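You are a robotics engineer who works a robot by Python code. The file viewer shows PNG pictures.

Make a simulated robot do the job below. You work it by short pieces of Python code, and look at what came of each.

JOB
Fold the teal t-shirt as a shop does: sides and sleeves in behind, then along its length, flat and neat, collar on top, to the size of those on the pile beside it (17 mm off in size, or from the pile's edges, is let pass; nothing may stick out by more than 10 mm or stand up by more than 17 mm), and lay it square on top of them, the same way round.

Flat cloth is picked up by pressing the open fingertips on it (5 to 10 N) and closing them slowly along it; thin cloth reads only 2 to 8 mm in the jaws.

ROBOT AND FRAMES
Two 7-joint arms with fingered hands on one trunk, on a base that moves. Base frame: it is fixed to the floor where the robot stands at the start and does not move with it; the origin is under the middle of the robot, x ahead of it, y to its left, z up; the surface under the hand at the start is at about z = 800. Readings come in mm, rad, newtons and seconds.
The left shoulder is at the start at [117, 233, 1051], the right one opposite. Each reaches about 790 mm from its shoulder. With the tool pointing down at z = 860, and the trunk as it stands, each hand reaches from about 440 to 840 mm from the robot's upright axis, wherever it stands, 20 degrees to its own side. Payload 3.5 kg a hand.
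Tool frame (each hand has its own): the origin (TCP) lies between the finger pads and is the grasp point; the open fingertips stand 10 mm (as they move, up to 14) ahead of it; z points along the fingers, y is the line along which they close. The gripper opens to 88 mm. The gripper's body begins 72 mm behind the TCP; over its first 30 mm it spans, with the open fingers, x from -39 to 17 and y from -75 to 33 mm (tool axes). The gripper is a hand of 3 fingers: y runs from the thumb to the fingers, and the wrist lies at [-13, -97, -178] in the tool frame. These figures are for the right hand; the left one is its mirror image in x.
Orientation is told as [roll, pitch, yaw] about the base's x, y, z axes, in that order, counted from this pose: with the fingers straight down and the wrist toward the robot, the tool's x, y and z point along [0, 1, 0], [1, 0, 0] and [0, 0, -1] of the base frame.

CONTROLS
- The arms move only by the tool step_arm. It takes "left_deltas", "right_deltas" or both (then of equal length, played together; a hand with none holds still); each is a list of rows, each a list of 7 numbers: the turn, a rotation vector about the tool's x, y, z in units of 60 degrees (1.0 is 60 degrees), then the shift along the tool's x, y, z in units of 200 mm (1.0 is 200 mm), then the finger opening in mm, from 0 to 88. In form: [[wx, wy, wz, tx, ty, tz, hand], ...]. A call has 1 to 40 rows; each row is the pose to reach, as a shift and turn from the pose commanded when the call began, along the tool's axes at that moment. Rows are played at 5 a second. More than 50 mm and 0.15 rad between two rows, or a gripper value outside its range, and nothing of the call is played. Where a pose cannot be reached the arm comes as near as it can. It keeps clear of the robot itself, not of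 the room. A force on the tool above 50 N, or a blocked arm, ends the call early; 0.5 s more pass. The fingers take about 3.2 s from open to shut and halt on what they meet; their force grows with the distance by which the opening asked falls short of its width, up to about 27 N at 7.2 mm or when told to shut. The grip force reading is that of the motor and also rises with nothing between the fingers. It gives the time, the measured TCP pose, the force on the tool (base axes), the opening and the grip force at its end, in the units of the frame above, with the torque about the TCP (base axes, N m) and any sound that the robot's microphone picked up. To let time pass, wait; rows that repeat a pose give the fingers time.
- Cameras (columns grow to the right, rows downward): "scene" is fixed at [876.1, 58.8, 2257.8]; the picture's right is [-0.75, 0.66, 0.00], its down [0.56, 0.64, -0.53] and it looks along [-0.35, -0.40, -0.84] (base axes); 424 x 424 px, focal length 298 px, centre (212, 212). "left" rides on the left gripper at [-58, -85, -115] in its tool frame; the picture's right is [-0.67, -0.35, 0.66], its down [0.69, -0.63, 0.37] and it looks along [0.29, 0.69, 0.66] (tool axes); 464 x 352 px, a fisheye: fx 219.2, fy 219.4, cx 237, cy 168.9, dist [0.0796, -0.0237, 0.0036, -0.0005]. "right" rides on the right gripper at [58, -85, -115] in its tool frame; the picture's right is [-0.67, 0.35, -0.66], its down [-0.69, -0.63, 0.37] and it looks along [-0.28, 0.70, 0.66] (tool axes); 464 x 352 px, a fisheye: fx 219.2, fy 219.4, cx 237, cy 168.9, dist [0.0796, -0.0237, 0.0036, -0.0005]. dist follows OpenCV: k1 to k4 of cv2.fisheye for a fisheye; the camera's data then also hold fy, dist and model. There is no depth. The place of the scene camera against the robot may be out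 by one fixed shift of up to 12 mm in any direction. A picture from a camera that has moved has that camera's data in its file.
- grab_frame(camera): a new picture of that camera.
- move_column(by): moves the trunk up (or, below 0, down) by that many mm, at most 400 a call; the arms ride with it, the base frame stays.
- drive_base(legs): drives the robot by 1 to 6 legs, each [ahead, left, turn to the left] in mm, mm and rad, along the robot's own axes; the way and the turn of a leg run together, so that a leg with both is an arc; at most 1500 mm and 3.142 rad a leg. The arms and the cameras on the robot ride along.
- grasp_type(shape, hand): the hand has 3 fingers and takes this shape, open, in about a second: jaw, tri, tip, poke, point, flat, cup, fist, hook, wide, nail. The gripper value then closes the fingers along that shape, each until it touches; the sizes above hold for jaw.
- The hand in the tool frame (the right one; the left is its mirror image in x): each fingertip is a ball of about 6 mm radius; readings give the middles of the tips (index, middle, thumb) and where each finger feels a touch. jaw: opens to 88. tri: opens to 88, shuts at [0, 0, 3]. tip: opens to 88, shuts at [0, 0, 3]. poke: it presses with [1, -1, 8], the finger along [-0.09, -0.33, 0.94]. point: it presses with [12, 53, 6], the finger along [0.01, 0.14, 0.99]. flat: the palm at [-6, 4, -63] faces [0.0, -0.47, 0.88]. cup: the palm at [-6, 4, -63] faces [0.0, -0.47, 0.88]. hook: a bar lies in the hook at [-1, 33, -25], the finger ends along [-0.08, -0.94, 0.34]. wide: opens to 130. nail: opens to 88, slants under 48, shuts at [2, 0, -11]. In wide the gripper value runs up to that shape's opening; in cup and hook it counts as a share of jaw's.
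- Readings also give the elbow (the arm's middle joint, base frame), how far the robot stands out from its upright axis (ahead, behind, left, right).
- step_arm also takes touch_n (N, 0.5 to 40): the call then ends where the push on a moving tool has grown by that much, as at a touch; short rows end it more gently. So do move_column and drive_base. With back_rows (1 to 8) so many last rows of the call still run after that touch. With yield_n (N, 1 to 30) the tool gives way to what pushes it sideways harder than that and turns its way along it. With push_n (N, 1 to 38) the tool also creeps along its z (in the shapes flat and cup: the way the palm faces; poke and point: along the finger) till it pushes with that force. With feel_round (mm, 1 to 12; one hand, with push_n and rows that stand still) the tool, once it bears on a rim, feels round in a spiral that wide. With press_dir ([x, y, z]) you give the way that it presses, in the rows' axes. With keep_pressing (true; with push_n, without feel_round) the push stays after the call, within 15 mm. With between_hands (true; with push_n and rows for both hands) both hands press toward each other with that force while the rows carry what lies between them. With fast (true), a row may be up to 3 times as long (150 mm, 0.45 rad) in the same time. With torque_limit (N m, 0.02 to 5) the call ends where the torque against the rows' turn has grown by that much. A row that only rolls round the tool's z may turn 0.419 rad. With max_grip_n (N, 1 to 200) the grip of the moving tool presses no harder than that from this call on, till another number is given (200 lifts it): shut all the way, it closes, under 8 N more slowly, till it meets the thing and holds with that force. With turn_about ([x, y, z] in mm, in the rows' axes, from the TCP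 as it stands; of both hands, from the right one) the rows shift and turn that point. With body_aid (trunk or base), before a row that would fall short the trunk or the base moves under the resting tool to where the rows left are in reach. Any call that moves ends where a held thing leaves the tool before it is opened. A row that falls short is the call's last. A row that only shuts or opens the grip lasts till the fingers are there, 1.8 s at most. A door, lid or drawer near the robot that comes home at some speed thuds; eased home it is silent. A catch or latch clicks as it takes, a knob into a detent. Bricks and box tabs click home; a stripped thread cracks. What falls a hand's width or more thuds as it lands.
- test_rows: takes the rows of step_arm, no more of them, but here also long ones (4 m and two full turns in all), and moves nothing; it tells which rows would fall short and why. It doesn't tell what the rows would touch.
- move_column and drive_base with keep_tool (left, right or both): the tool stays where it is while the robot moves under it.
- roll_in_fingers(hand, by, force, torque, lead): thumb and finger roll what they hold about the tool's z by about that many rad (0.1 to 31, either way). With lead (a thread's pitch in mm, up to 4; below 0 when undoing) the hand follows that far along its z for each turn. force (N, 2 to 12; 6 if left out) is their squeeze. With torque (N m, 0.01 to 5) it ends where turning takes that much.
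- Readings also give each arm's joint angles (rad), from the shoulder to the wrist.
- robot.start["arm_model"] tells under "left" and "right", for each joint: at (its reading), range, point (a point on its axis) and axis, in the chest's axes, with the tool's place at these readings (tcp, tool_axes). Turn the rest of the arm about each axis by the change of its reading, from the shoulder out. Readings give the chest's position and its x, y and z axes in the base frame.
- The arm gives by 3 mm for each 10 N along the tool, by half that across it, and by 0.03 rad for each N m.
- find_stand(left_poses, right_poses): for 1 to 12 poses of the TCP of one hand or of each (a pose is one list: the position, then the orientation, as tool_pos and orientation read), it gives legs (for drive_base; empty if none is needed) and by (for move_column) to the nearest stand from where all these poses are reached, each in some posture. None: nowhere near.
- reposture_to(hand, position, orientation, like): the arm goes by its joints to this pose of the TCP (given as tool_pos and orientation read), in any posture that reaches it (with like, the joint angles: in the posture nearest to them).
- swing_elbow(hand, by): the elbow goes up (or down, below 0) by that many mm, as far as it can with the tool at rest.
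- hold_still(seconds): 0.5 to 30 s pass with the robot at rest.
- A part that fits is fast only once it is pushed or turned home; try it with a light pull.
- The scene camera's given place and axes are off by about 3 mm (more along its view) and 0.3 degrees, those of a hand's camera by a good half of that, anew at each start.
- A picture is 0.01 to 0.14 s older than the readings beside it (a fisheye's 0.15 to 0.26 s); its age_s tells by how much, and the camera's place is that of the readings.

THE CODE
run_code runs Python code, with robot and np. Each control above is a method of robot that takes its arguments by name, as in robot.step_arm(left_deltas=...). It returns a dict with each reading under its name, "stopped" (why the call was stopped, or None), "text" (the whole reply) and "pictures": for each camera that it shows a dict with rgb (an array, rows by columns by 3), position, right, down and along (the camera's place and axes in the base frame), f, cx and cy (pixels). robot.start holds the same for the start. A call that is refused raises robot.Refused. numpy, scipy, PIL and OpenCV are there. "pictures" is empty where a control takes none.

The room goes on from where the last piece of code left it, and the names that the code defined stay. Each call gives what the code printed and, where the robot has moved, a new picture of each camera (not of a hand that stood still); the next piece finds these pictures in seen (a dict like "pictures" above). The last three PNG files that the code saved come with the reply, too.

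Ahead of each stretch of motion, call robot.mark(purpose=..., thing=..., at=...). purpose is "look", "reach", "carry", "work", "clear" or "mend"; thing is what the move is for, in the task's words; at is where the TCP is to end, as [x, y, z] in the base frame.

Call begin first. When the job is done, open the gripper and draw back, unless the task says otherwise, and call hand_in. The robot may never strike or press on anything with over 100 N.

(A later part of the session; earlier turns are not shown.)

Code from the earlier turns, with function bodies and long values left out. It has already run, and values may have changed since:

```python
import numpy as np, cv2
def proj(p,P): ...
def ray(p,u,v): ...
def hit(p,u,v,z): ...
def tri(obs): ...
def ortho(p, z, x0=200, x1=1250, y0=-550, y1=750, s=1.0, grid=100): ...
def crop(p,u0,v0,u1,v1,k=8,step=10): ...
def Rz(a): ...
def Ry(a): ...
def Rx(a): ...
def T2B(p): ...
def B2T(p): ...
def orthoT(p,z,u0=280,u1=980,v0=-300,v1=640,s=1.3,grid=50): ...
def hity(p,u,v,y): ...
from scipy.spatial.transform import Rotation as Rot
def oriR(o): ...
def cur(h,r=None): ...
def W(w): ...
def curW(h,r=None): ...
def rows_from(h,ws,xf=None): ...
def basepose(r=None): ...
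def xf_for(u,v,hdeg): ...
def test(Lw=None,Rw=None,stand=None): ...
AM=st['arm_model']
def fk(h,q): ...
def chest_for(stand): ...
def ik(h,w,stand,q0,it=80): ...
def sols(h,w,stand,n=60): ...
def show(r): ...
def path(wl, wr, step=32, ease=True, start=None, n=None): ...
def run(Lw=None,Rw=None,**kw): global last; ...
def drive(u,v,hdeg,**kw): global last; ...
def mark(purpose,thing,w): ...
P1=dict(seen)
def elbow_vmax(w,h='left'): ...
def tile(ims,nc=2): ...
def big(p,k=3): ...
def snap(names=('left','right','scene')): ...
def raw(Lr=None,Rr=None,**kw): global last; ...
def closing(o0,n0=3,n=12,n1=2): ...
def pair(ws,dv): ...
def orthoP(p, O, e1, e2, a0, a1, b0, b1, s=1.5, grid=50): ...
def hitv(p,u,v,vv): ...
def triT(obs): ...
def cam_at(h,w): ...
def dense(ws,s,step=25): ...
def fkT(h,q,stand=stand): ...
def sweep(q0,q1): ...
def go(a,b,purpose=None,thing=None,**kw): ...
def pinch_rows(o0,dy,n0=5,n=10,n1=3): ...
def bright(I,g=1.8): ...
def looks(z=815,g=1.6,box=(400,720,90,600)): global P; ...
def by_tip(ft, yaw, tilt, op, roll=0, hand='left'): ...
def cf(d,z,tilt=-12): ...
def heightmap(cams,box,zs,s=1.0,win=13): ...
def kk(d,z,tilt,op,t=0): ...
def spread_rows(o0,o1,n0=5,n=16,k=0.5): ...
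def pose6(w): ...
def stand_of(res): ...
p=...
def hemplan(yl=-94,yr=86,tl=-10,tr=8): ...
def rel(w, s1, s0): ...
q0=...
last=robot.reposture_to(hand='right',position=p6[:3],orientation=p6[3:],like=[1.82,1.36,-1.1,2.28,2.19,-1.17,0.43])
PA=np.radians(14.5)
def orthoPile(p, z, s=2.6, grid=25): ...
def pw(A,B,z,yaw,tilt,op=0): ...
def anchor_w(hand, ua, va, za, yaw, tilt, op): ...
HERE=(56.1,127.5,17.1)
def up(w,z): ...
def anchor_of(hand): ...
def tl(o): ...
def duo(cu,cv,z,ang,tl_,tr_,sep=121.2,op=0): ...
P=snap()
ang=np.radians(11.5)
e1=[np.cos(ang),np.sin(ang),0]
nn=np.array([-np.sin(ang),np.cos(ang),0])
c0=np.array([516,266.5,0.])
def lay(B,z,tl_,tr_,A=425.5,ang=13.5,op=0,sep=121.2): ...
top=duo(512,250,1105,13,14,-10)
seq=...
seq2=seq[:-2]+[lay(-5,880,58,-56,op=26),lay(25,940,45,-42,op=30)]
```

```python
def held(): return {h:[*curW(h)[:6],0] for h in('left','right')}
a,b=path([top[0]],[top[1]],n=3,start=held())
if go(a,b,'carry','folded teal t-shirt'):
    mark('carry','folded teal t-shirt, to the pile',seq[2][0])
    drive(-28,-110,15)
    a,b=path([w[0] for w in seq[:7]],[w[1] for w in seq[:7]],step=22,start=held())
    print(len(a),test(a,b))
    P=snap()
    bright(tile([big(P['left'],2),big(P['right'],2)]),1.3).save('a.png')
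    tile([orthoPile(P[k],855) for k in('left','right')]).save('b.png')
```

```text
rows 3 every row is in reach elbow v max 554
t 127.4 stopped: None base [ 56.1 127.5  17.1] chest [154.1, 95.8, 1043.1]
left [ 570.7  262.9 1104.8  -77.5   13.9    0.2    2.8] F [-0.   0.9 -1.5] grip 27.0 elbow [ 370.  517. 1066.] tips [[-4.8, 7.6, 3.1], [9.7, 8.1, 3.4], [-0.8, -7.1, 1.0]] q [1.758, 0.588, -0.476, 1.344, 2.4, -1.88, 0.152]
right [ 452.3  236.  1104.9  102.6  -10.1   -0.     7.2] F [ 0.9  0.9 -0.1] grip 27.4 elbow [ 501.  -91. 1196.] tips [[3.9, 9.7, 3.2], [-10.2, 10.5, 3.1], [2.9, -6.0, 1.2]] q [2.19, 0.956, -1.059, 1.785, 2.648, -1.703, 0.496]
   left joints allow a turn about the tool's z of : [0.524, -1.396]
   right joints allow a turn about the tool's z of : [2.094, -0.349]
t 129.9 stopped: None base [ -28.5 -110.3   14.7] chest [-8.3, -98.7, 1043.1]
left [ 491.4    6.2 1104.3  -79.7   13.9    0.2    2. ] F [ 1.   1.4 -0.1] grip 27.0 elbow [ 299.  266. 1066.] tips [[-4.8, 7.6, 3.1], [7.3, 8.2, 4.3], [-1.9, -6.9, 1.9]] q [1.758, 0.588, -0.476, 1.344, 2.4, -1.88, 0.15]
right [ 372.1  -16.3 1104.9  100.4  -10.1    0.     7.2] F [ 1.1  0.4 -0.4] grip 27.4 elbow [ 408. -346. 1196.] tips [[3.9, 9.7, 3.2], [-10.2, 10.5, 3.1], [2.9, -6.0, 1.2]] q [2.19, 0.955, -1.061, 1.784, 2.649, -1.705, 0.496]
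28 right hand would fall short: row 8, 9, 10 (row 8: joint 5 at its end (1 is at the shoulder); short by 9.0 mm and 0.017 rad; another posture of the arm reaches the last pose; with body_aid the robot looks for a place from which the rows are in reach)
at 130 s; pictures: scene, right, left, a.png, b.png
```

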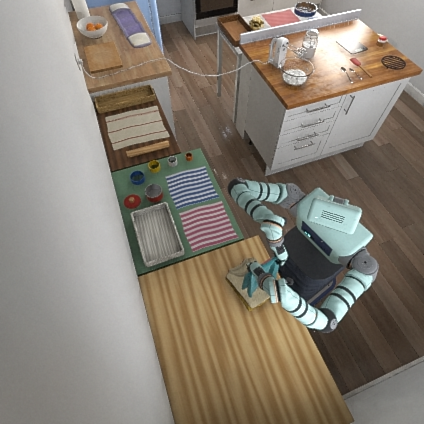

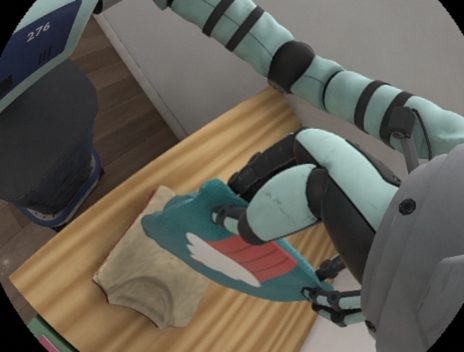

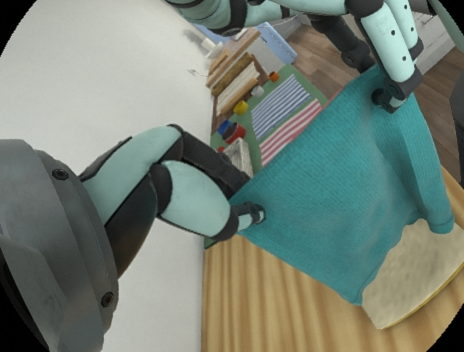

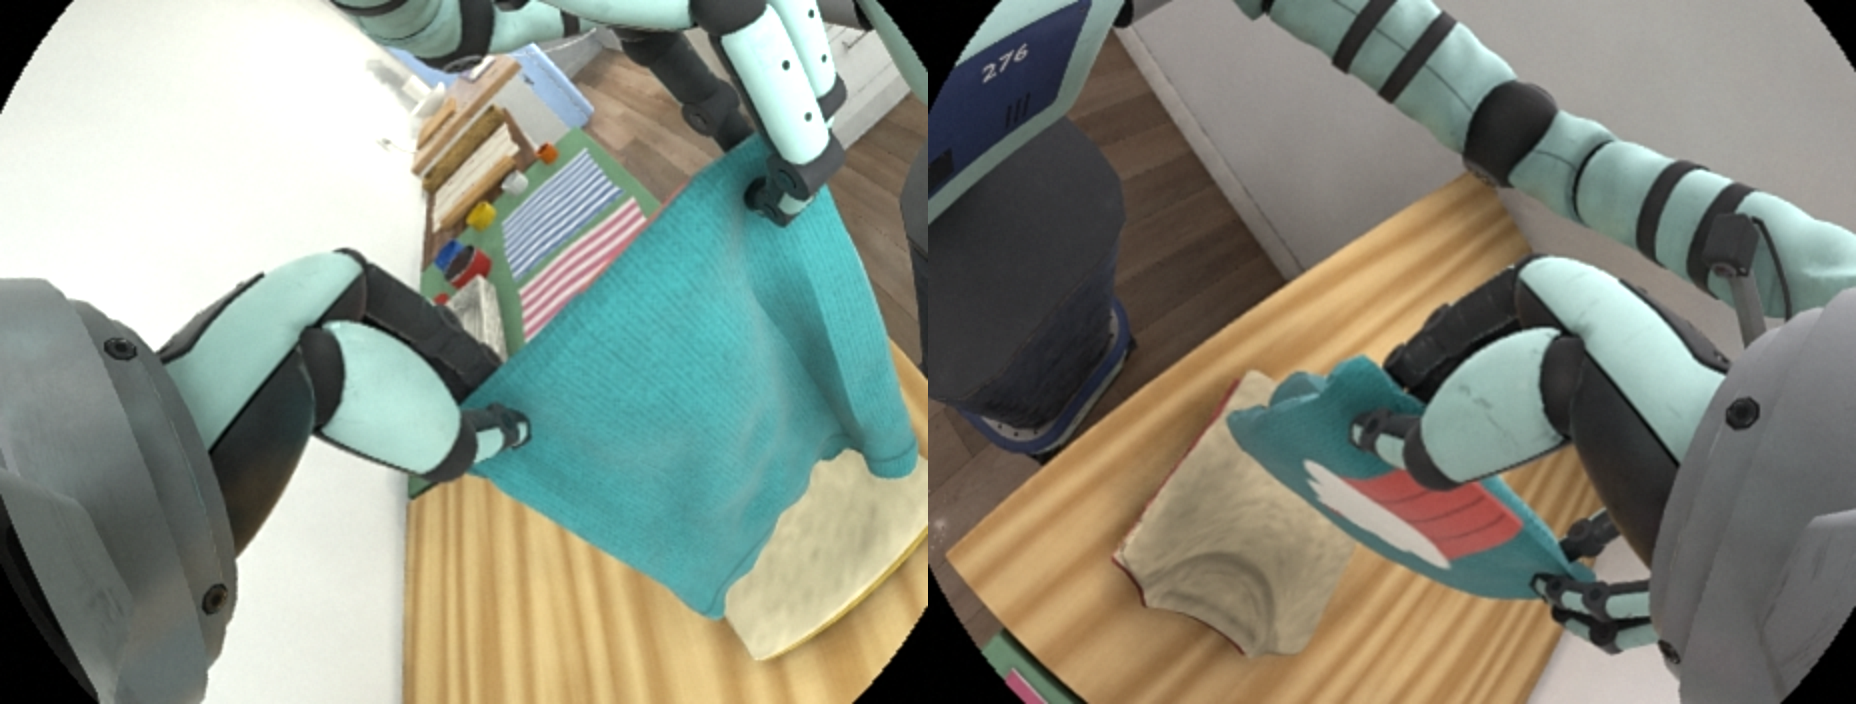

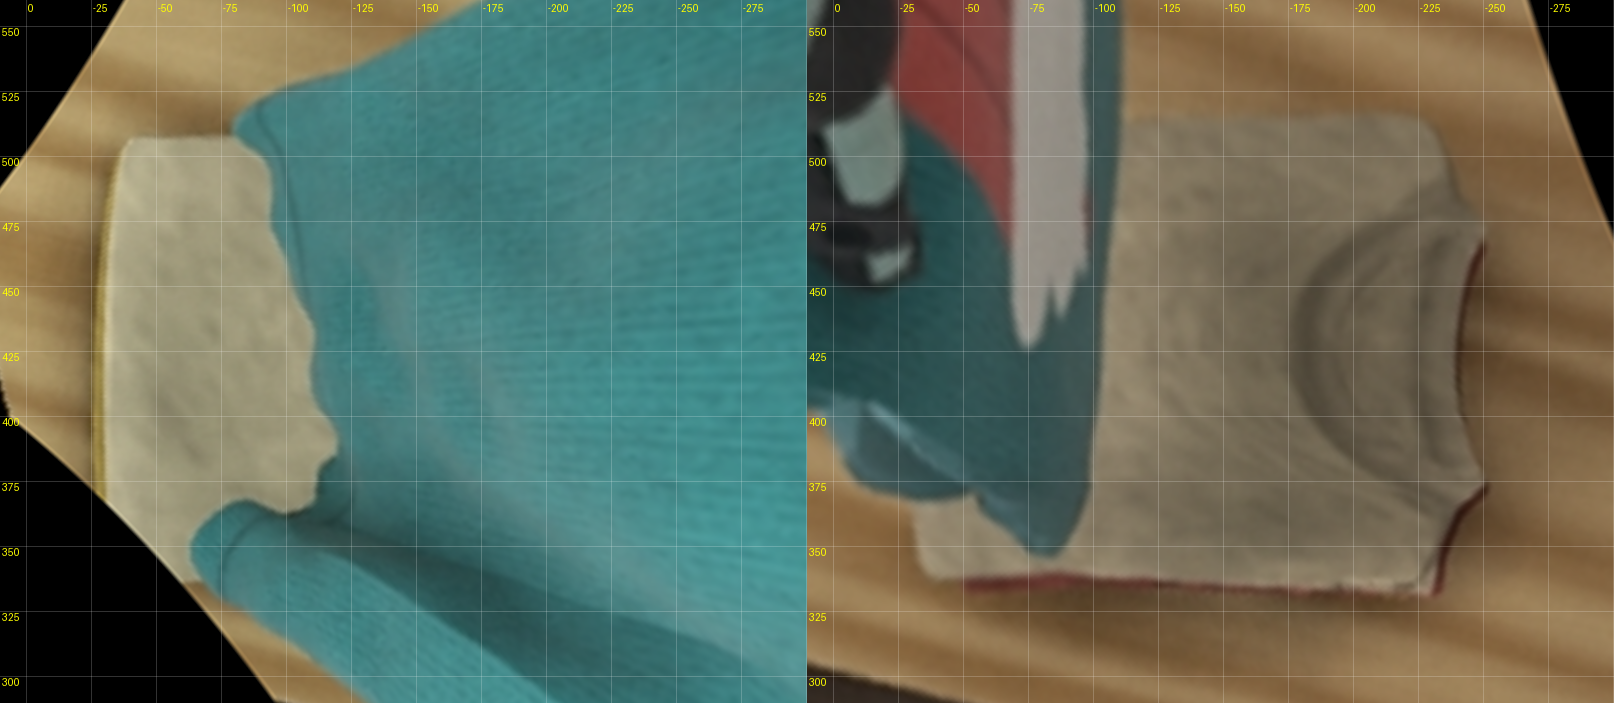

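```python
def mkseq(t1,B0=-305,dy=0):
    s=[lay(-240,1098,17,t1*.8-2),lay(B0,1062,20,t1),lay(B0+5,1030,20,t1),lay(-250,1026,24,min(t1,-12)-3),lay(-160,962,36,-34),lay(-85,900,49,-47)]
    s=[(l,[*r[:3],r[3]+(dy if i<4 else 0),*r[4:]]) for i,(l,r) in enumerate(s)]
    return s
for t1,B0,dy in [(-14,-305,0),(-5,-305,0),(-24,-305,0),(-32,-305,0),(-14,-305,-8),(-14,-305,8),(3,-305,0)]:
    s=mkseq(t1,B0,dy);a,b=path([w[0] for w in s],[w[1] for w in s],step=22,start=held())
    print(t1,B0,dy,len(a),test(list(a)+[w[0] for w in seq2[6:]],list(b)+[w[1] for w in seq2[6:]])[:150])
```

```text
-14 -305 0 26 right hand would fall short: row 8, 9, 10 (row 8: joint 5 at its end (1 is at the shoulder); short by 4.0 mm and 0.0 rad; the last pose is in reach wi
-5 -305 0 26 every row is in reach
-24 -305 0 26 right hand would fall short: row 7, 8, 9, 10 (row 7: joint 5 at its end (1 is at the shoulder); short by 15.0 mm and 0.017 rad; the last pose is in re
-32 -305 0 26 right hand would fall short: row 6, 7, 8, 9, 10 (row 6: joint 5 at its end (1 is at the shoulder); short by 18.0 mm and 0.052 rad; the last pose is in
-14 -305 -8 26 every row is in reach
-14 -305 8 26 right hand would fall short: row 7, 8, 9, 10, 11 (row 7: joint 5 at its end (1 is at the shoulder); short by 20.0 mm and 0.017 rad; the last pose is i
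3 -305 0 27 every row is in reach
at 132 s; pictures: scene
```

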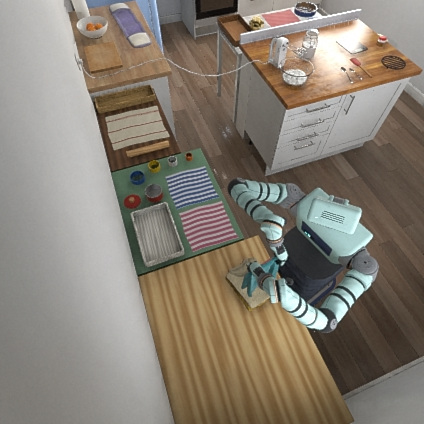

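```python
s=mkseq(-4);a,b=path([w[0] for w in s],[w[1] for w in s],step=19,start=held())
go(a,b,'carry','folded teal t-shirt, onto the pile')
P=snap()
bright(tile([big(P['left'],2),big(P['right'],2)]),1.4).save('a.png')
def orthoPile(p,z,s=2.6,grid=25):
    return orthoP(p,[0,0,z],[-np.sin(PA),np.cos(PA),0],[np.cos(PA),np.sin(PA),0],-320,20,290,560,s,grid)
tile([bright(orthoPile(P[k],875),1.5) for k in('left','right','scene')]+[bright(orthoPile(P1['scene'],855),1.2)]).save('b.png')
```

```text
rows 30 every row is in reach elbow v max 373
t 139.5 stopped: None base [ -28.5 -110.2   14.7] chest [-8.6, -97.9, 1043.5]
left [491.4  38.6 900.1 -76.7  48.8  -0.    1.5] F [2.3 0.2 0.3] grip 26.8 elbow [196. 272. 829.] tips [[-4.8, 7.6, 3.1], [7.3, 8.2, 4.3], [-1.9, -6.9, 1.9]] q [0.925, 0.408, -0.18, 1.567, 2.253, -1.456, -0.576]
right [373.8   9.6 900.  103.1 -46.8   0.    4. ] F [ 1.4 -1.1 -0.1] grip 26.7 elbow [ 427. -209. 1097.] tips [[5.5, 8.1, 3.3], [-7.9, 6.4, 2.9], [3.5, -8.7, 2.1]] q [1.965, 0.452, -1.307, 1.653, 2.459, -2.135, 0.819]
   left joints allow a turn about the tool's z of : [1.222, -1.222]
   right joints allow a turn about the tool's z of : [1.222, -0.524]
at 140 s; pictures: scene, right, left, a.png, b.png
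```

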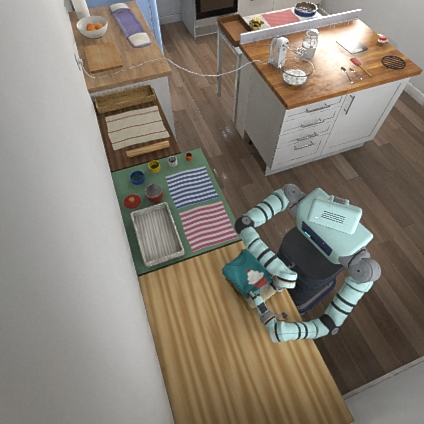

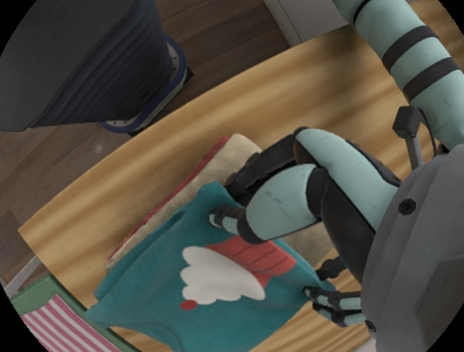

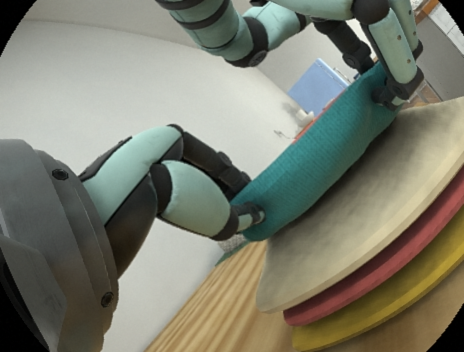

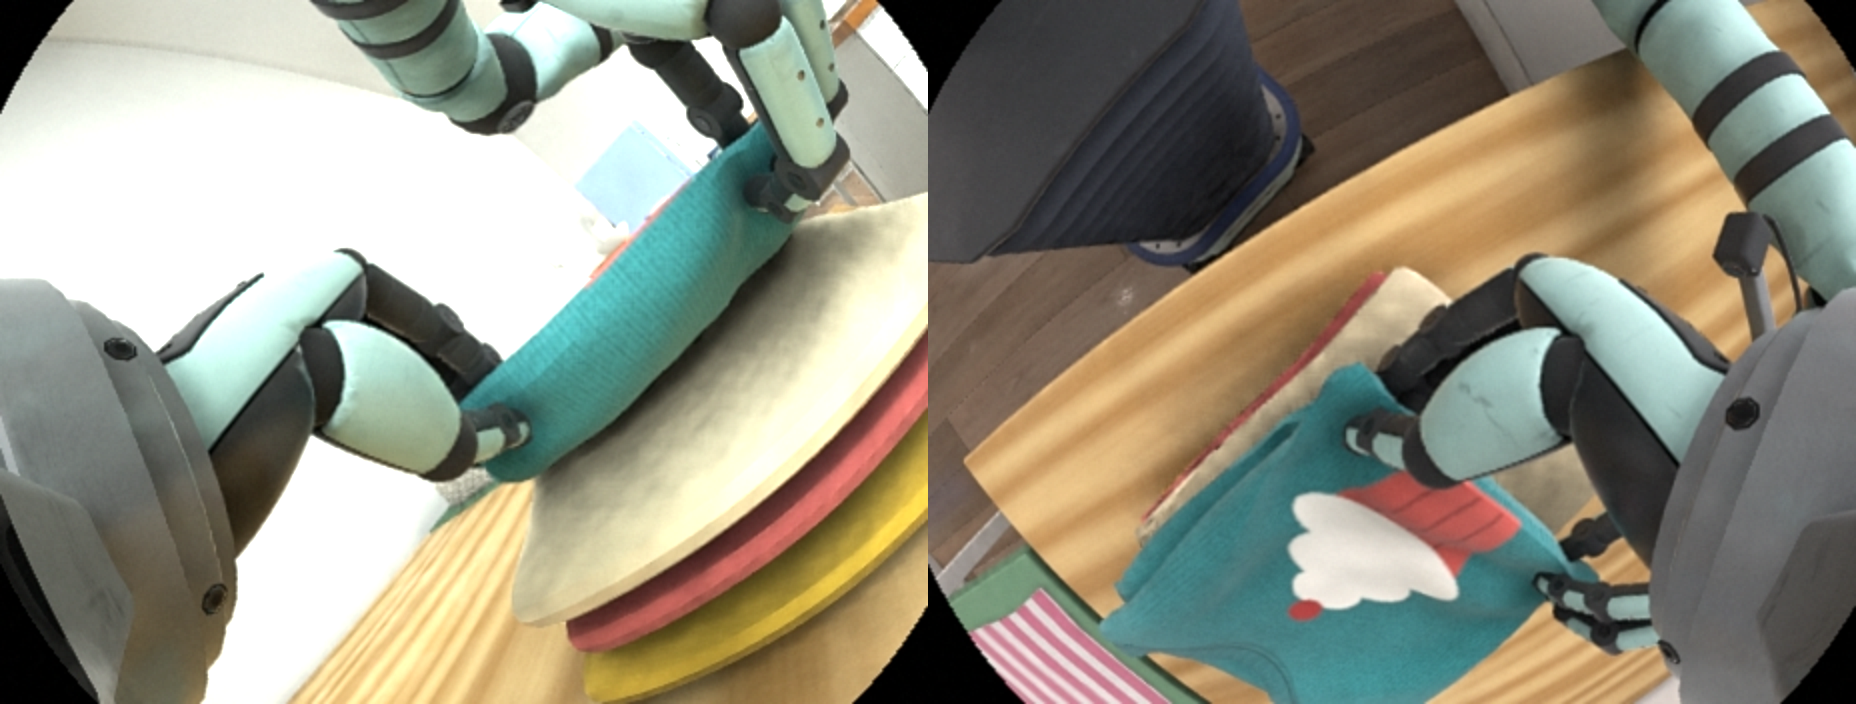

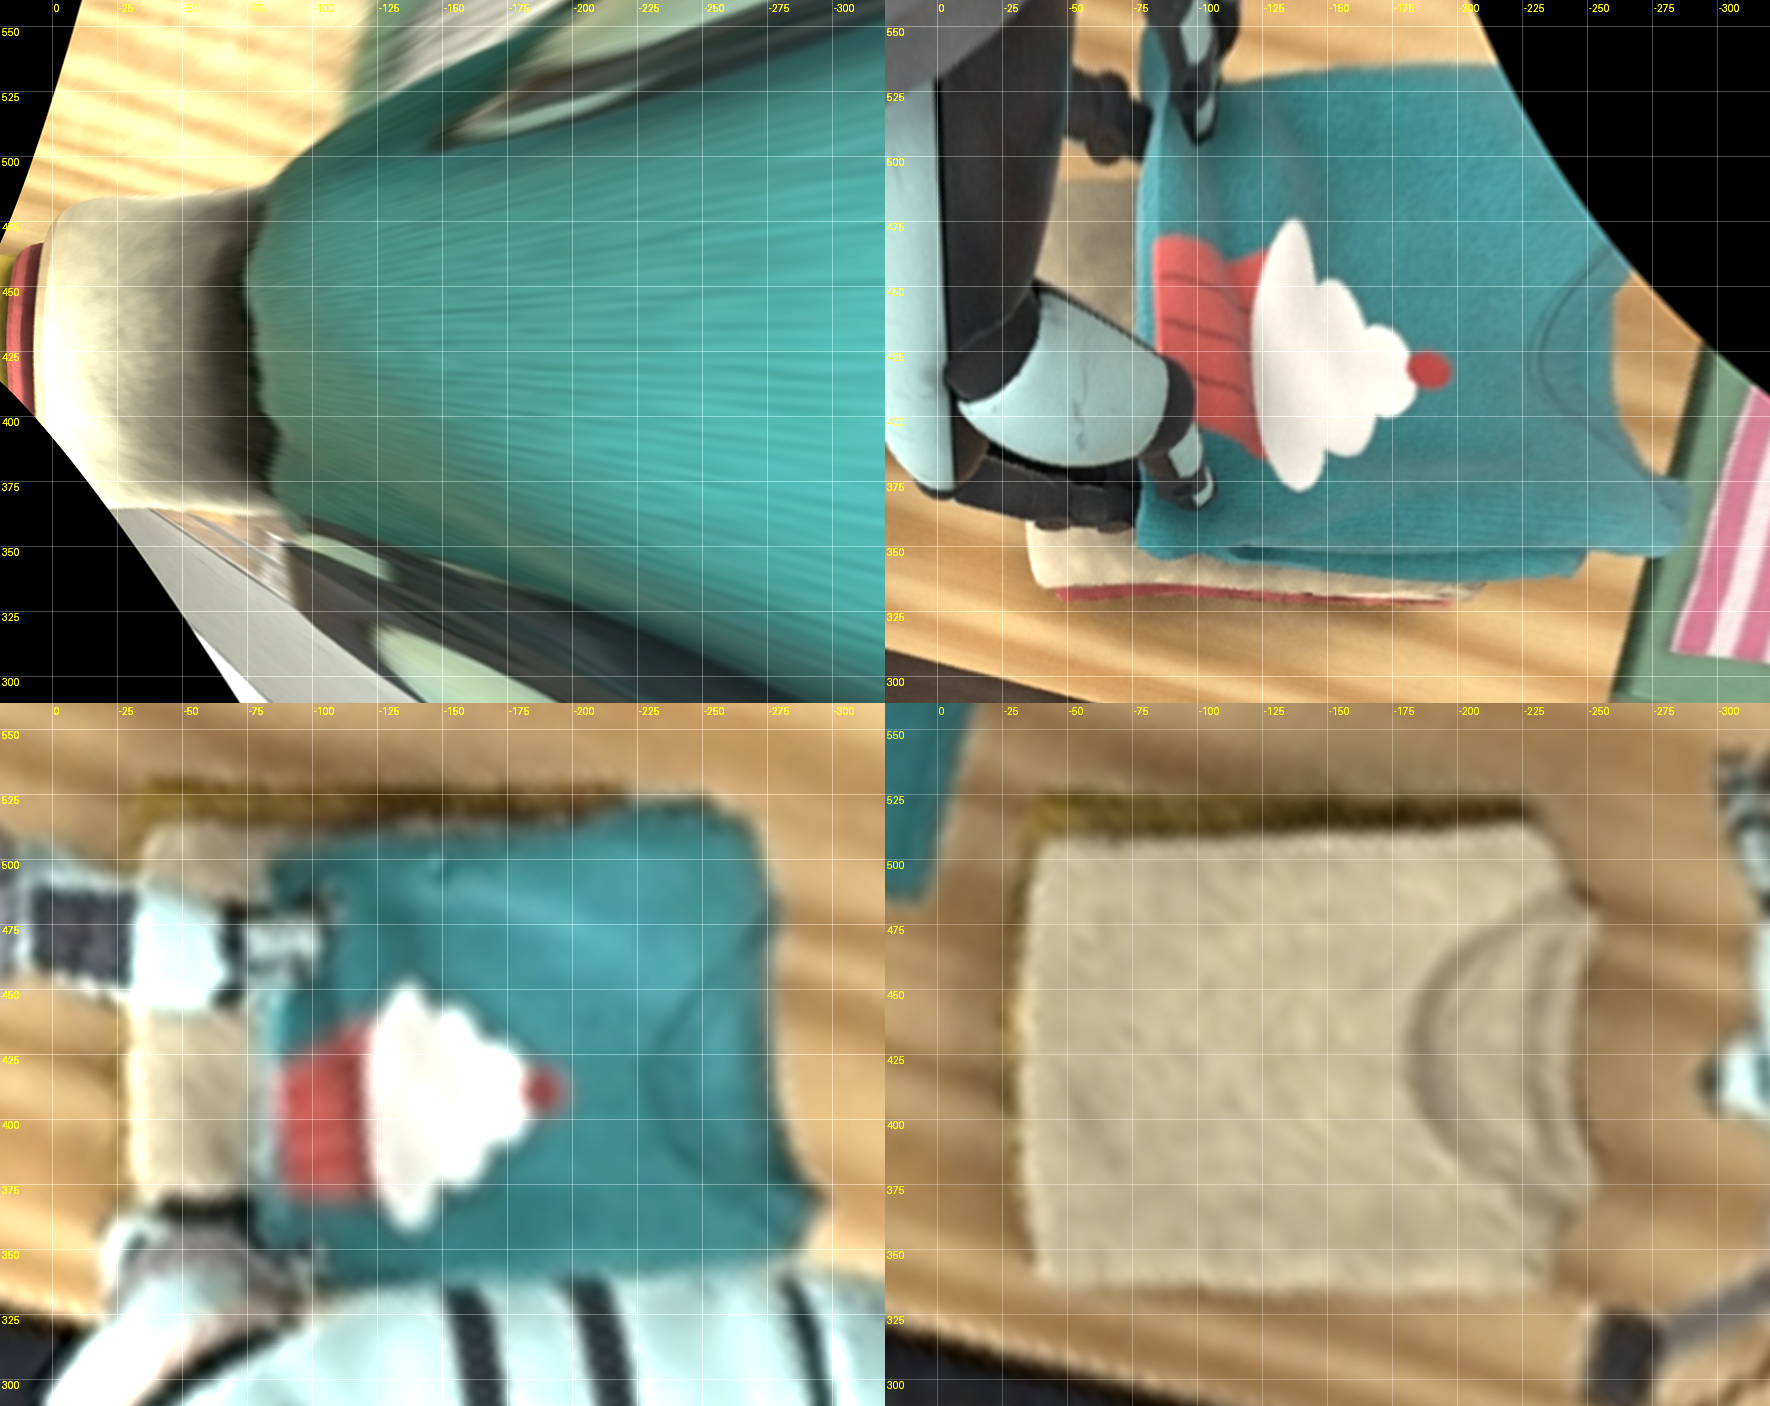

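```python
import inspect
show(last)
print(curW('left'), curW('right'))
S=snap()
from PIL import Image
Image.fromarray(S['scene']['rgb']).resize((848,848),Image.LANCZOS).save('sc.png')
Image.fromarray(np.hstack([S['left']['rgb'],S['right']['rgb']])).resize((1856,704),Image.LANCZOS).save('hands.png')
```

```text
t 139.5 stopped: None base [ -28.5 -110.2   14.7] chest [-8.6, -97.9, 1043.5]
left [491.4  38.6 900.1 -76.7  48.8  -0.    1.5] F [2.3 0.2 0.3] grip 26.8 elbow [196. 272. 829.] tips [[-4.8, 7.6, 3.1], [7.3, 8.2, 4.3], [-1.9, -6.9, 1.9]] q [0.925, 0.408, -0.18, 1.567, 2.253, -1.456, -0.576]
right [373.8   9.6 900.  103.1 -46.8   0.    4. ] F [ 1.4 -1.1 -0.1] grip 26.7 elbow [ 427. -209. 1097.] tips [[5.5, 8.1, 3.3], [-7.9, 6.4, 2.9], [3.5, -8.7, 2.1]] q [1.965, 0.452, -1.307, 1.653, 2.459, -2.135, 0.819]
   left joints allow a turn about the tool's z of : [1.222, -1.222]
   right joints allow a turn about the tool's z of : [1.222, -0.524]
[491.4  38.6 900.1 -76.7  48.8  -0.    1.5] [373.8   9.6 900.  103.1 -46.8   0.    4. ]
at 144 s; pictures: sc.png, hands.png
```

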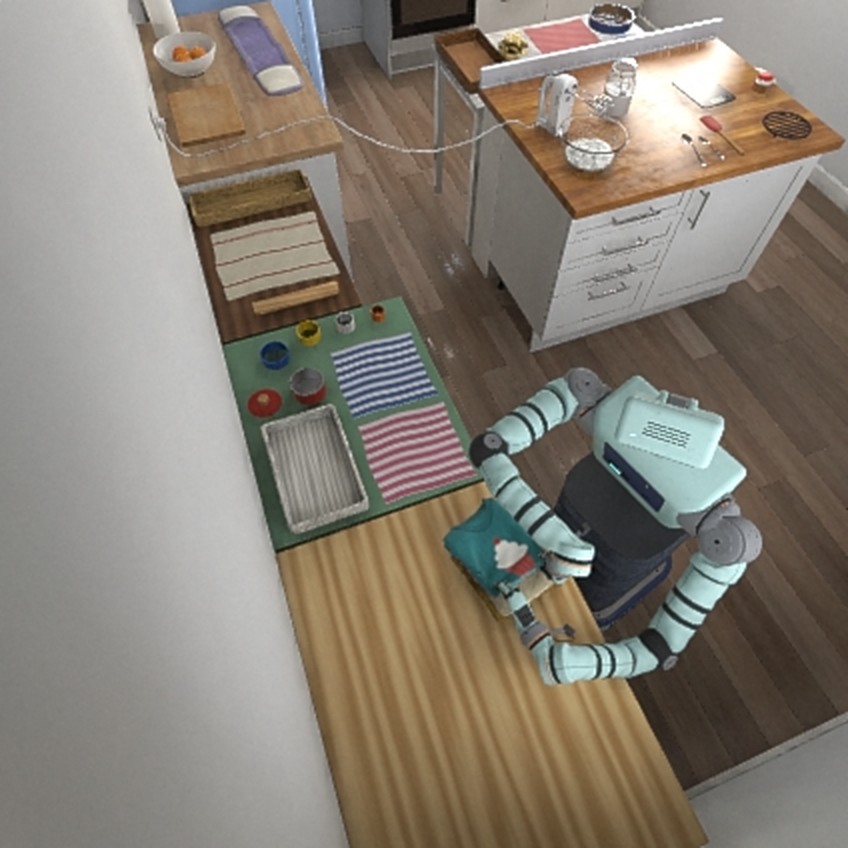

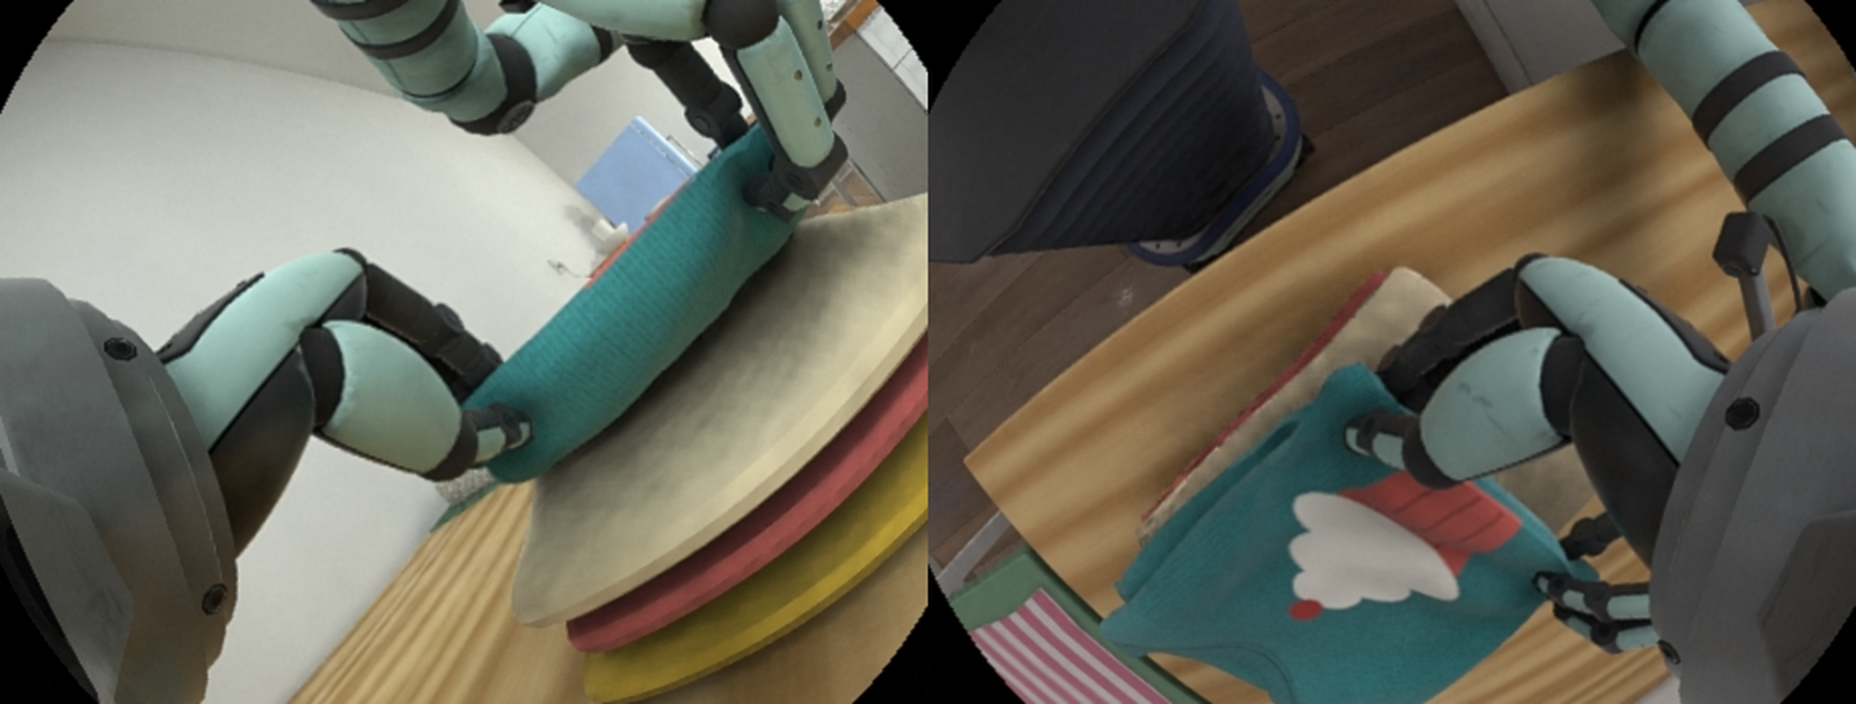

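```python
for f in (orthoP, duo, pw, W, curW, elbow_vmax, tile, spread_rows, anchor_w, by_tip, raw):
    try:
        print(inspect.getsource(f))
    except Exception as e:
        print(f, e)
a=orthoPile(S['right'],875); b=orthoPile(S['scene'],875)
print(type(a))
tile([a,b]).save('o.png') if not isinstance(tile([a,b]),np.ndarray) else Image.fromarray(tile([a,b])).save('o.png')
```

```text
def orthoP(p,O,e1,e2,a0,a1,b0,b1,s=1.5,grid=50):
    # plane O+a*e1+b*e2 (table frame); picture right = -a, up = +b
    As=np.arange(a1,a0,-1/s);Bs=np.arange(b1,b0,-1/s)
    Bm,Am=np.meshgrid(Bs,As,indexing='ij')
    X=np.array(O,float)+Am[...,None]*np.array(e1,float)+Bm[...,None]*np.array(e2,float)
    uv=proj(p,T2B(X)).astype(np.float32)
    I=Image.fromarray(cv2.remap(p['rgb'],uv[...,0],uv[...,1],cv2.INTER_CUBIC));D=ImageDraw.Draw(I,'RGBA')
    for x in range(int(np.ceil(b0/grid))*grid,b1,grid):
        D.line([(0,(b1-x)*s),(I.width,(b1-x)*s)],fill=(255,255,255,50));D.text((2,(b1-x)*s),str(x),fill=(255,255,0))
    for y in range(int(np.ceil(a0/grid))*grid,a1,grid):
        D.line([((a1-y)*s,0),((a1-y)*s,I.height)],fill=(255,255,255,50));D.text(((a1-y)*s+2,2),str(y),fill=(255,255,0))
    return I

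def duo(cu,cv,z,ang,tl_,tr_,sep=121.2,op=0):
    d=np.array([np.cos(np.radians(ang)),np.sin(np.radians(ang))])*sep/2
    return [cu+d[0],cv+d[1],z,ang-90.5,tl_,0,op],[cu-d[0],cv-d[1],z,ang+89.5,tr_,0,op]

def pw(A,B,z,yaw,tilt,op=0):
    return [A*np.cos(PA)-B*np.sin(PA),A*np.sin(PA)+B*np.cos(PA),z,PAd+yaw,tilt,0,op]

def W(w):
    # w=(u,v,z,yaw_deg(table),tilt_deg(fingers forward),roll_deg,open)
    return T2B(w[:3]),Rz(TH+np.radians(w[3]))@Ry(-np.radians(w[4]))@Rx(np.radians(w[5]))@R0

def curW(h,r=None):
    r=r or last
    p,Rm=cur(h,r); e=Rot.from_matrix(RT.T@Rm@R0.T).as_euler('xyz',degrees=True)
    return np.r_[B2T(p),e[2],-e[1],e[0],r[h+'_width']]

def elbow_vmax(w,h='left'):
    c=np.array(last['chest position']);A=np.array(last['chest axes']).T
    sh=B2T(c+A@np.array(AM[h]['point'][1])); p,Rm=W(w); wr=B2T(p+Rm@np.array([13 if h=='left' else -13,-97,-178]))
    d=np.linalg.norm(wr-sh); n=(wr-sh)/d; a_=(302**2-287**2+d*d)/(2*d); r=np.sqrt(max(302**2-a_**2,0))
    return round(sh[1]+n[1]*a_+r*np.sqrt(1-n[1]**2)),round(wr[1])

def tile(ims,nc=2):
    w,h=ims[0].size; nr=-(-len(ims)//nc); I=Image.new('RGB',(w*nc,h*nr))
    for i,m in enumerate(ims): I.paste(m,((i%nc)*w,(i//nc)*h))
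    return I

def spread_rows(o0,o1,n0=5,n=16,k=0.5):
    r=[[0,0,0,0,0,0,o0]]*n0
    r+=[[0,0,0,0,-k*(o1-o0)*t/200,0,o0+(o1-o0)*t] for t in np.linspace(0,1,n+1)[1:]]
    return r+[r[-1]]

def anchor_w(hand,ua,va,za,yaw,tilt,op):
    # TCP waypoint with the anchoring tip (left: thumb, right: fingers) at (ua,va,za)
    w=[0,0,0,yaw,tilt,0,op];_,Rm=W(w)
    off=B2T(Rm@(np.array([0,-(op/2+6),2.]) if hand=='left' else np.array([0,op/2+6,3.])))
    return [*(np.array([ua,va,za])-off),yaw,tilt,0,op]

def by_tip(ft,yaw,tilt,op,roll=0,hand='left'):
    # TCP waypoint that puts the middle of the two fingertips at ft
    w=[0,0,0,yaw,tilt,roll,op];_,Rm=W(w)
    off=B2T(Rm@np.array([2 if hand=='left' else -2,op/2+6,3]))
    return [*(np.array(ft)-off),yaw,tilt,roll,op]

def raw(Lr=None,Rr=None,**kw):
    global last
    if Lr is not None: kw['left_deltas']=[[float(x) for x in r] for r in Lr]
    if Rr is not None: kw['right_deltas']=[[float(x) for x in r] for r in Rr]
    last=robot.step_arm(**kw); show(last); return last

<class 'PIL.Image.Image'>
at 144 s; pictures: o.png
```

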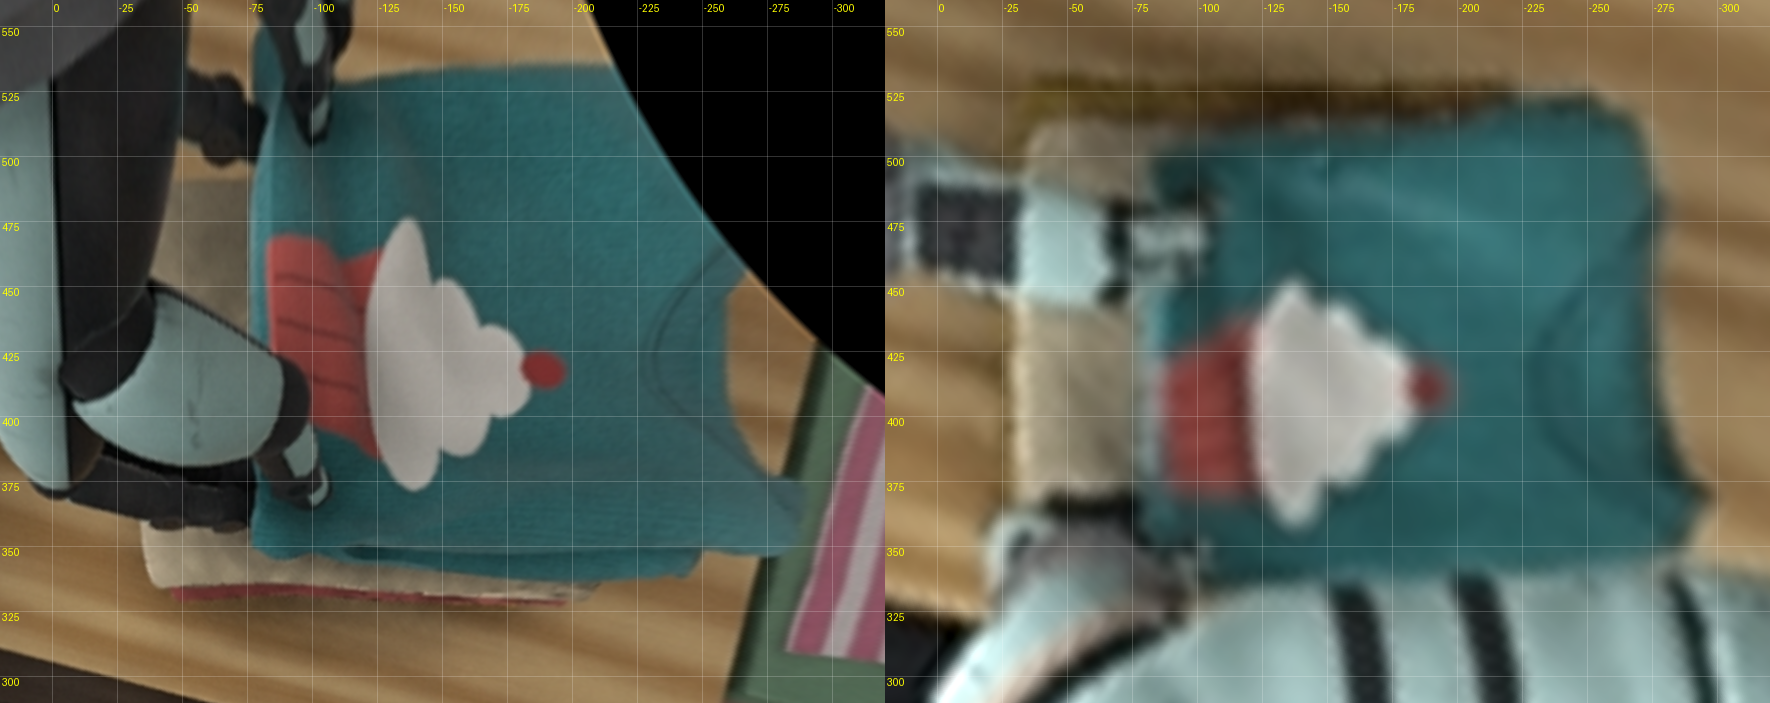

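```python
from scipy.optimize import least_squares
print({k:(np.round(v,2).tolist()) for k,v in AM['left'].items()})
print([k for k in last.keys()])
def fk(h,q):
    m=AM[h]; Rm=np.eye(3); t=np.zeros(3); pts=[]
    for i in range(7):
        ax=np.array(m['axis'][i],float); p=np.array(m['point'][i],float)
        pts.append(Rm@p+t)
        Ri=Rot.from_rotvec(ax/np.linalg.norm(ax)*(q[i]-m['at'][i])).as_matrix()
        t=t+Rm@(p-Ri@p); Rm=Rm@Ri
    c=np.array(last['chest position']);A=np.array(last['chest axes']).T
    return c+A@(Rm@np.array(m['tcp'])+t), A@Rm@np.array(m['tool_axes']).T, [B2T(c+A@x) for x in pts]
qk=[k for k in last if 'joint' in k and 'left' in k]; print(qk)
q0=np.array([0.925, 0.408, -0.18, 1.567, 2.253, -1.456, -0.576])
p,Rm,pts=fk('left',q0); print(B2T(p),np.round(pts))
def ik(h,w,q0,ez=None):
    P,R_=W(w); rg=np.array(AM[h]['range'])
    def f(q):
        p,Rm,pts=fk(h,q)
        r=np.r_[p-P,200*Rot.from_matrix(R_.T@Rm).as_rotvec(),(q-q0)*0.5]
        if ez is not None: r=np.r_[r,0.2*(pts[3][2]-ez)]
        return r
    s=least_squares(f,np.clip(q0,rg[:,0]+1e-3,rg[:,1]-1e-3),bounds=(rg[:,0],rg[:,1]))
    return s.x,np.linalg.norm(s.fun[:6]),fk(h,s.x)[2]
for w in (curW('left'),lay(-49,878,50,-50)[0],lay(-49,877,55,-50)[0],lay(-5,880,58,-56)[0],lay(-5,882,52,-56)[0]):
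    for ez in (None,880,930):
        q,e,pts=ik('left',w,q0,ez); el,wr=pts[3],pts[5]
        ze=el[2]+(wr[2]-el[2])*(293-el[0])/(wr[0]-el[0])
        print(np.round(w[:5]),ez,np.round(q,2),round(e,1),np.round(el),np.round(wr),'z at edge',round(ze))
```

```text
Traceback (most recent call last):
  File "code71", line 3, in <module>
    print({k:(np.round(v,2).tolist()) for k,v in AM['left'].items()})
              ~~~~~~~~^^^^^
numpy._core._exceptions._UFuncOutputCastingError: Cannot cast ufunc 'multiply' output from dtype('float64') to dtype('bool') with casting rule 'same_kind'
at 144 s; pictures: none, as the robot has not moved
```

```python
print(AM['left'])
print([k for k in last.keys()])
def fk(h,q):
    m=AM[h]; Rm=np.eye(3); t=np.zeros(3); pts=[]
    for i in range(7):
        ax=np.array(m['axis'][i],float); p=np.array(m['point'][i],float)
        pts.append(Rm@p+t)
        Ri=Rot.from_rotvec(ax/np.linalg.norm(ax)*(q[i]-m['at'][i])).as_matrix()
        t=t+Rm@(p-Ri@p); Rm=Rm@Ri
    c=np.array(last['chest position']);A=np.array(last['chest axes']).T
    return c+A@(Rm@np.array(m['tcp'])+t), A@Rm@np.array(m['tool_axes']).T, [B2T(c+A@x) for x in pts]
q0=np.array([0.925, 0.408, -0.18, 1.567, 2.253, -1.456, -0.576])
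p,Rm,pts=fk('left',q0); print(B2T(p),np.round(pts))
def ik(h,w,q0,ez=None):
    P,R_=W(w); rg=np.array(AM[h]['range'])
    def f(q):
        p,Rm,pts=fk(h,q)
        r=np.r_[p-P,200*Rot.from_matrix(R_.T@Rm).as_rotvec(),(q-q0)*0.5]
        if ez is not None: r=np.r_[r,0.2*(pts[3][2]-ez)]
        return r
    s=least_squares(f,np.clip(q0,rg[:,0]+1e-3,rg[:,1]-1e-3),bounds=(rg[:,0],rg[:,1]))
    return s.x,np.linalg.norm(s.fun[:6]),fk(h,s.x)[2]
for w in (curW('left'),lay(-49,878,50,-50)[0],lay(-49,877,55,-50)[0],lay(-5,880,58,-56)[0],lay(-5,882,52,-56)[0]):
    for ez in (None,880,930):
        q,e,pts=ik('left',w,q0,ez); el,wr=pts[3],pts[5]
        ze=el[2]+(wr[2]-el[2])*(293-el[0])/(wr[0]-el[0])
        print(np.round(w[:5]),ez,np.round(q,2),round(e,1),np.round(el),np.round(wr),'z at edge',round(ze))
```

```text
{'at': [1.81497, 1.65876, -0.65345, 2.07973, 2.43857, -2.13436, 1.66539], 'range': [[-1.15192, 2.96706], [-0.40143, 2.56563], [-2.56563, 2.56563], [0.03491, 2.51327], [-2.86234, 2.86234], [-2.86234, 2.86234], [-3.00197, 3.00197]], 'point': [[35.8, 172.6, 0.5], [55.1, 232.7, 24.2], [73.4, 315.7, 54.8], [127.2, 498.0, 150.3], [159.1, 443.4, 222.4], [204.7, 289.7, 332.3], [248.8, 289.7, 299.5]], 'axis': [[0.0012, -0.9552, -0.2959], [-0.2452, -0.2871, 0.926], [-0.2028, -0.9188, -0.3386], [0.9018, -0.0405, -0.4303], [-0.2345, 0.7906, -0.5657], [-0.9163, 0.0801, -0.3925], [-0.8018, -0.0004, 0.5975]], 'slides': [False, False, False, False, False, False, False], 'tcp': [347.6, 277.0, 188.9], 'tool_axes': [[-0.0014, 1.0, -0.0012], [0.9598, 0.0017, 0.2808], [0.2808, -0.0008, -0.9598]]}
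['stopped', 'text', 'time', 'left_tool_pos', 'left_orientation', 'left_force', 'left_moment', 'left_width', 'left_grasp_force', 'left_shape', 'left_fingertips', 'left_joint angles', 'left_elbow', 'right_tool_pos', 'right_orientation', 'right_force', 'right_moment', 'right_width', 'right_grasp_force', 'right_shape', 'right_fingertips', 'right_joint angles', 'right_elbow', "left joints allow a turn about the tool's z of", "right joints allow a turn about the tool's z of", 'trunk travel left (down, up)', 'robot x, y, heading', 'stands out', 'chest position', 'chest axes', 'pictures']
[488.1  36.8 903.4] [[  15.   81. 1034.]
 [  15.  148. 1037.]
 [  62.  187.  970.]
 [ 197.  272.  829.]
 [ 290.  268.  852.]
 [ 455.  232.  948.]
 [ 468.  179.  944.]]
[491.  39. 900. -77.  49.] None [ 0.9  0.4 -0.2  1.6  2.3 -1.5 -0.6] 0.0 [198. 271. 829.] [458. 234. 944.] z at edge 871
[491.  39. 900. -77.  49.] 880 [ 1.   0.7 -0.5  1.6  2.5 -1.1 -0.9] 0.0 [197. 333. 880.] [458. 234. 944.] z at edge 904
[491.  39. 900. -77.  49.] 930 [ 1.2  0.8 -0.8  1.6  2.8 -0.9 -1.1] 0.0 [202. 362. 930.] [458. 234. 944.] z at edge 935
[483.  73. 878. -77.  50.] None [ 0.9  0.4 -0.1  1.5  2.4 -1.5 -0.7] 0.0 [180. 283. 822.] [451. 269. 918.] z at edge 862
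[483.  73. 878. -77.  50.] 880 [ 1.   0.8 -0.5  1.5  2.7 -1.2 -1. ] 0.0 [178. 350. 880.] [451. 269. 918.] z at edge 896
[483.  73. 878. -77.  50.] 930 [ 1.1  0.9 -0.8  1.5  2.9 -1.1 -1.2] 1.1 [182. 370. 914.] [451. 269. 919.] z at edge 916
[483.  73. 877. -77.  55.] None [ 0.8  0.4 -0.1  1.5  2.4 -1.6 -0.7] 0.0 [176. 272. 813.] [450. 272. 900.] z at edge 850
[483.  73. 877. -77.  55.] 880 [ 1.   0.8 -0.6  1.5  2.8 -1.1 -1.1] 0.0 [175. 352. 880.] [450. 272. 900.] z at edge 888
[483.  73. 877. -77.  55.] 930 [ 1.   0.8 -0.7  1.5  2.9 -1.1 -1.2] 2.5 [176. 359. 890.] [450. 271. 903.] z at edge 896
[472. 116. 880. -77.  58.] None [ 0.8  0.5 -0.   1.4  2.5 -1.6 -0.7] 0.0 [164. 289. 814.] [439. 316. 892.] z at edge 851
[472. 116. 880. -77.  58.] 880 [ 0.9  0.8 -0.4  1.4  2.9 -1.3 -1.1] 0.8 [156. 355. 866.] [439. 315. 893.] z at edge 879
[472. 116. 880. -77.  58.] 930 [ 0.9  0.8 -0.5  1.5  2.9 -1.3 -1.1] 3.5 [156. 358. 870.] [438. 315. 896.] z at edge 883
[472. 116. 882. -77.  52.] None [ 0.8  0.5 -0.1  1.5  2.5 -1.6 -0.7] 0.0 [167. 301. 825.] [440. 313. 915.] z at edge 867
[472. 116. 882. -77.  52.] 880 [ 0.9  0.8 -0.5  1.5  2.8 -1.3 -1. ] 0.0 [159. 363. 880.] [440. 313. 915.] z at edge 897
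[472. 116. 882. -77.  52.] 930 [ 1.   0.9 -0.6  1.5  2.9 -1.2 -1.1] 2.1 [159. 375. 897.] [439. 313. 918.] z at edge 907
at 144 s; pictures: none, as the robot has not moved
```

```python
tl_,tr_=lay(-46,879,53,-52,ang=12.5)
mark('carry','teal t-shirt',tl_)
last=robot.swing_elbow(hand='left',by=45); show(last)
m1=lay(-62,889,51,-49,ang=13)
a,b=path([m1[0],tl_],[m1[1],tr_],start=held(),n=8)
r=go(a,b,'carry','teal t-shirt')
S=snap()
tile([orthoPile(S['right'],872),orthoPile(S['scene'],872)]).save('o.png')
```

```text
t 145.4 stopped: None base [ -28.5 -110.2   14.7] chest [-8.8, -97.6, 1043.9]
left [491.7  37.9 900.5 -76.7  48.8   0.1   1.2] F [ 2.7  0.3 -0.2] grip 27.2 elbow [195. 330. 875.] tips [[-4.8, 7.6, 3.1], [7.9, 6.7, 3.5], [-1.8, -7.6, 2.0]] q [1.011, 0.665, -0.489, 1.573, 2.473, -1.131, -0.819]
right [373.7   9.8 900.2 103.1 -46.8   0.    4. ] F [ 1.7 -1.  -0.3] grip 26.9 elbow [ 427. -209. 1097.] tips [[5.5, 8.1, 3.3], [-7.9, 6.4, 2.9], [3.5, -8.7, 2.1]] q [1.965, 0.452, -1.307, 1.653, 2.457, -2.135, 0.819]
rows 8 every row is in reach elbow v max 383
t 147.4 stopped: None base [ -28.5 -110.2   14.7] chest [-8.6, -97.7, 1043.1]
left [482.7  75.4 879.2 -78.3  53.    0.2   1.2] F [ 2.4 -0.7  0.7] grip 27.0 elbow [175. 325. 852.] tips [[-4.8, 7.6, 3.1], [7.9, 6.7, 3.5], [-1.8, -7.6, 2.0]] q [0.911, 0.632, -0.367, 1.494, 2.595, -1.321, -0.887]
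right [364.6  48.5 878.8 101.9 -52.    0.    4. ] F [ 2.3 -1.7  0. ] grip 27.4 elbow [ 404. -155. 1086.] tips [[5.5, 8.1, 3.3], [-7.9, 6.4, 2.9], [3.5, -8.7, 2.1]] q [1.993, 0.258, -1.37, 1.424, 2.478, -2.187, 0.831]
   left joints allow a turn about the tool's z of : [0.873, -0.873]
   right joints allow a turn about the tool's z of : [0.873, -0.524]
at 147 s; pictures: scene, right, left, o.png
```

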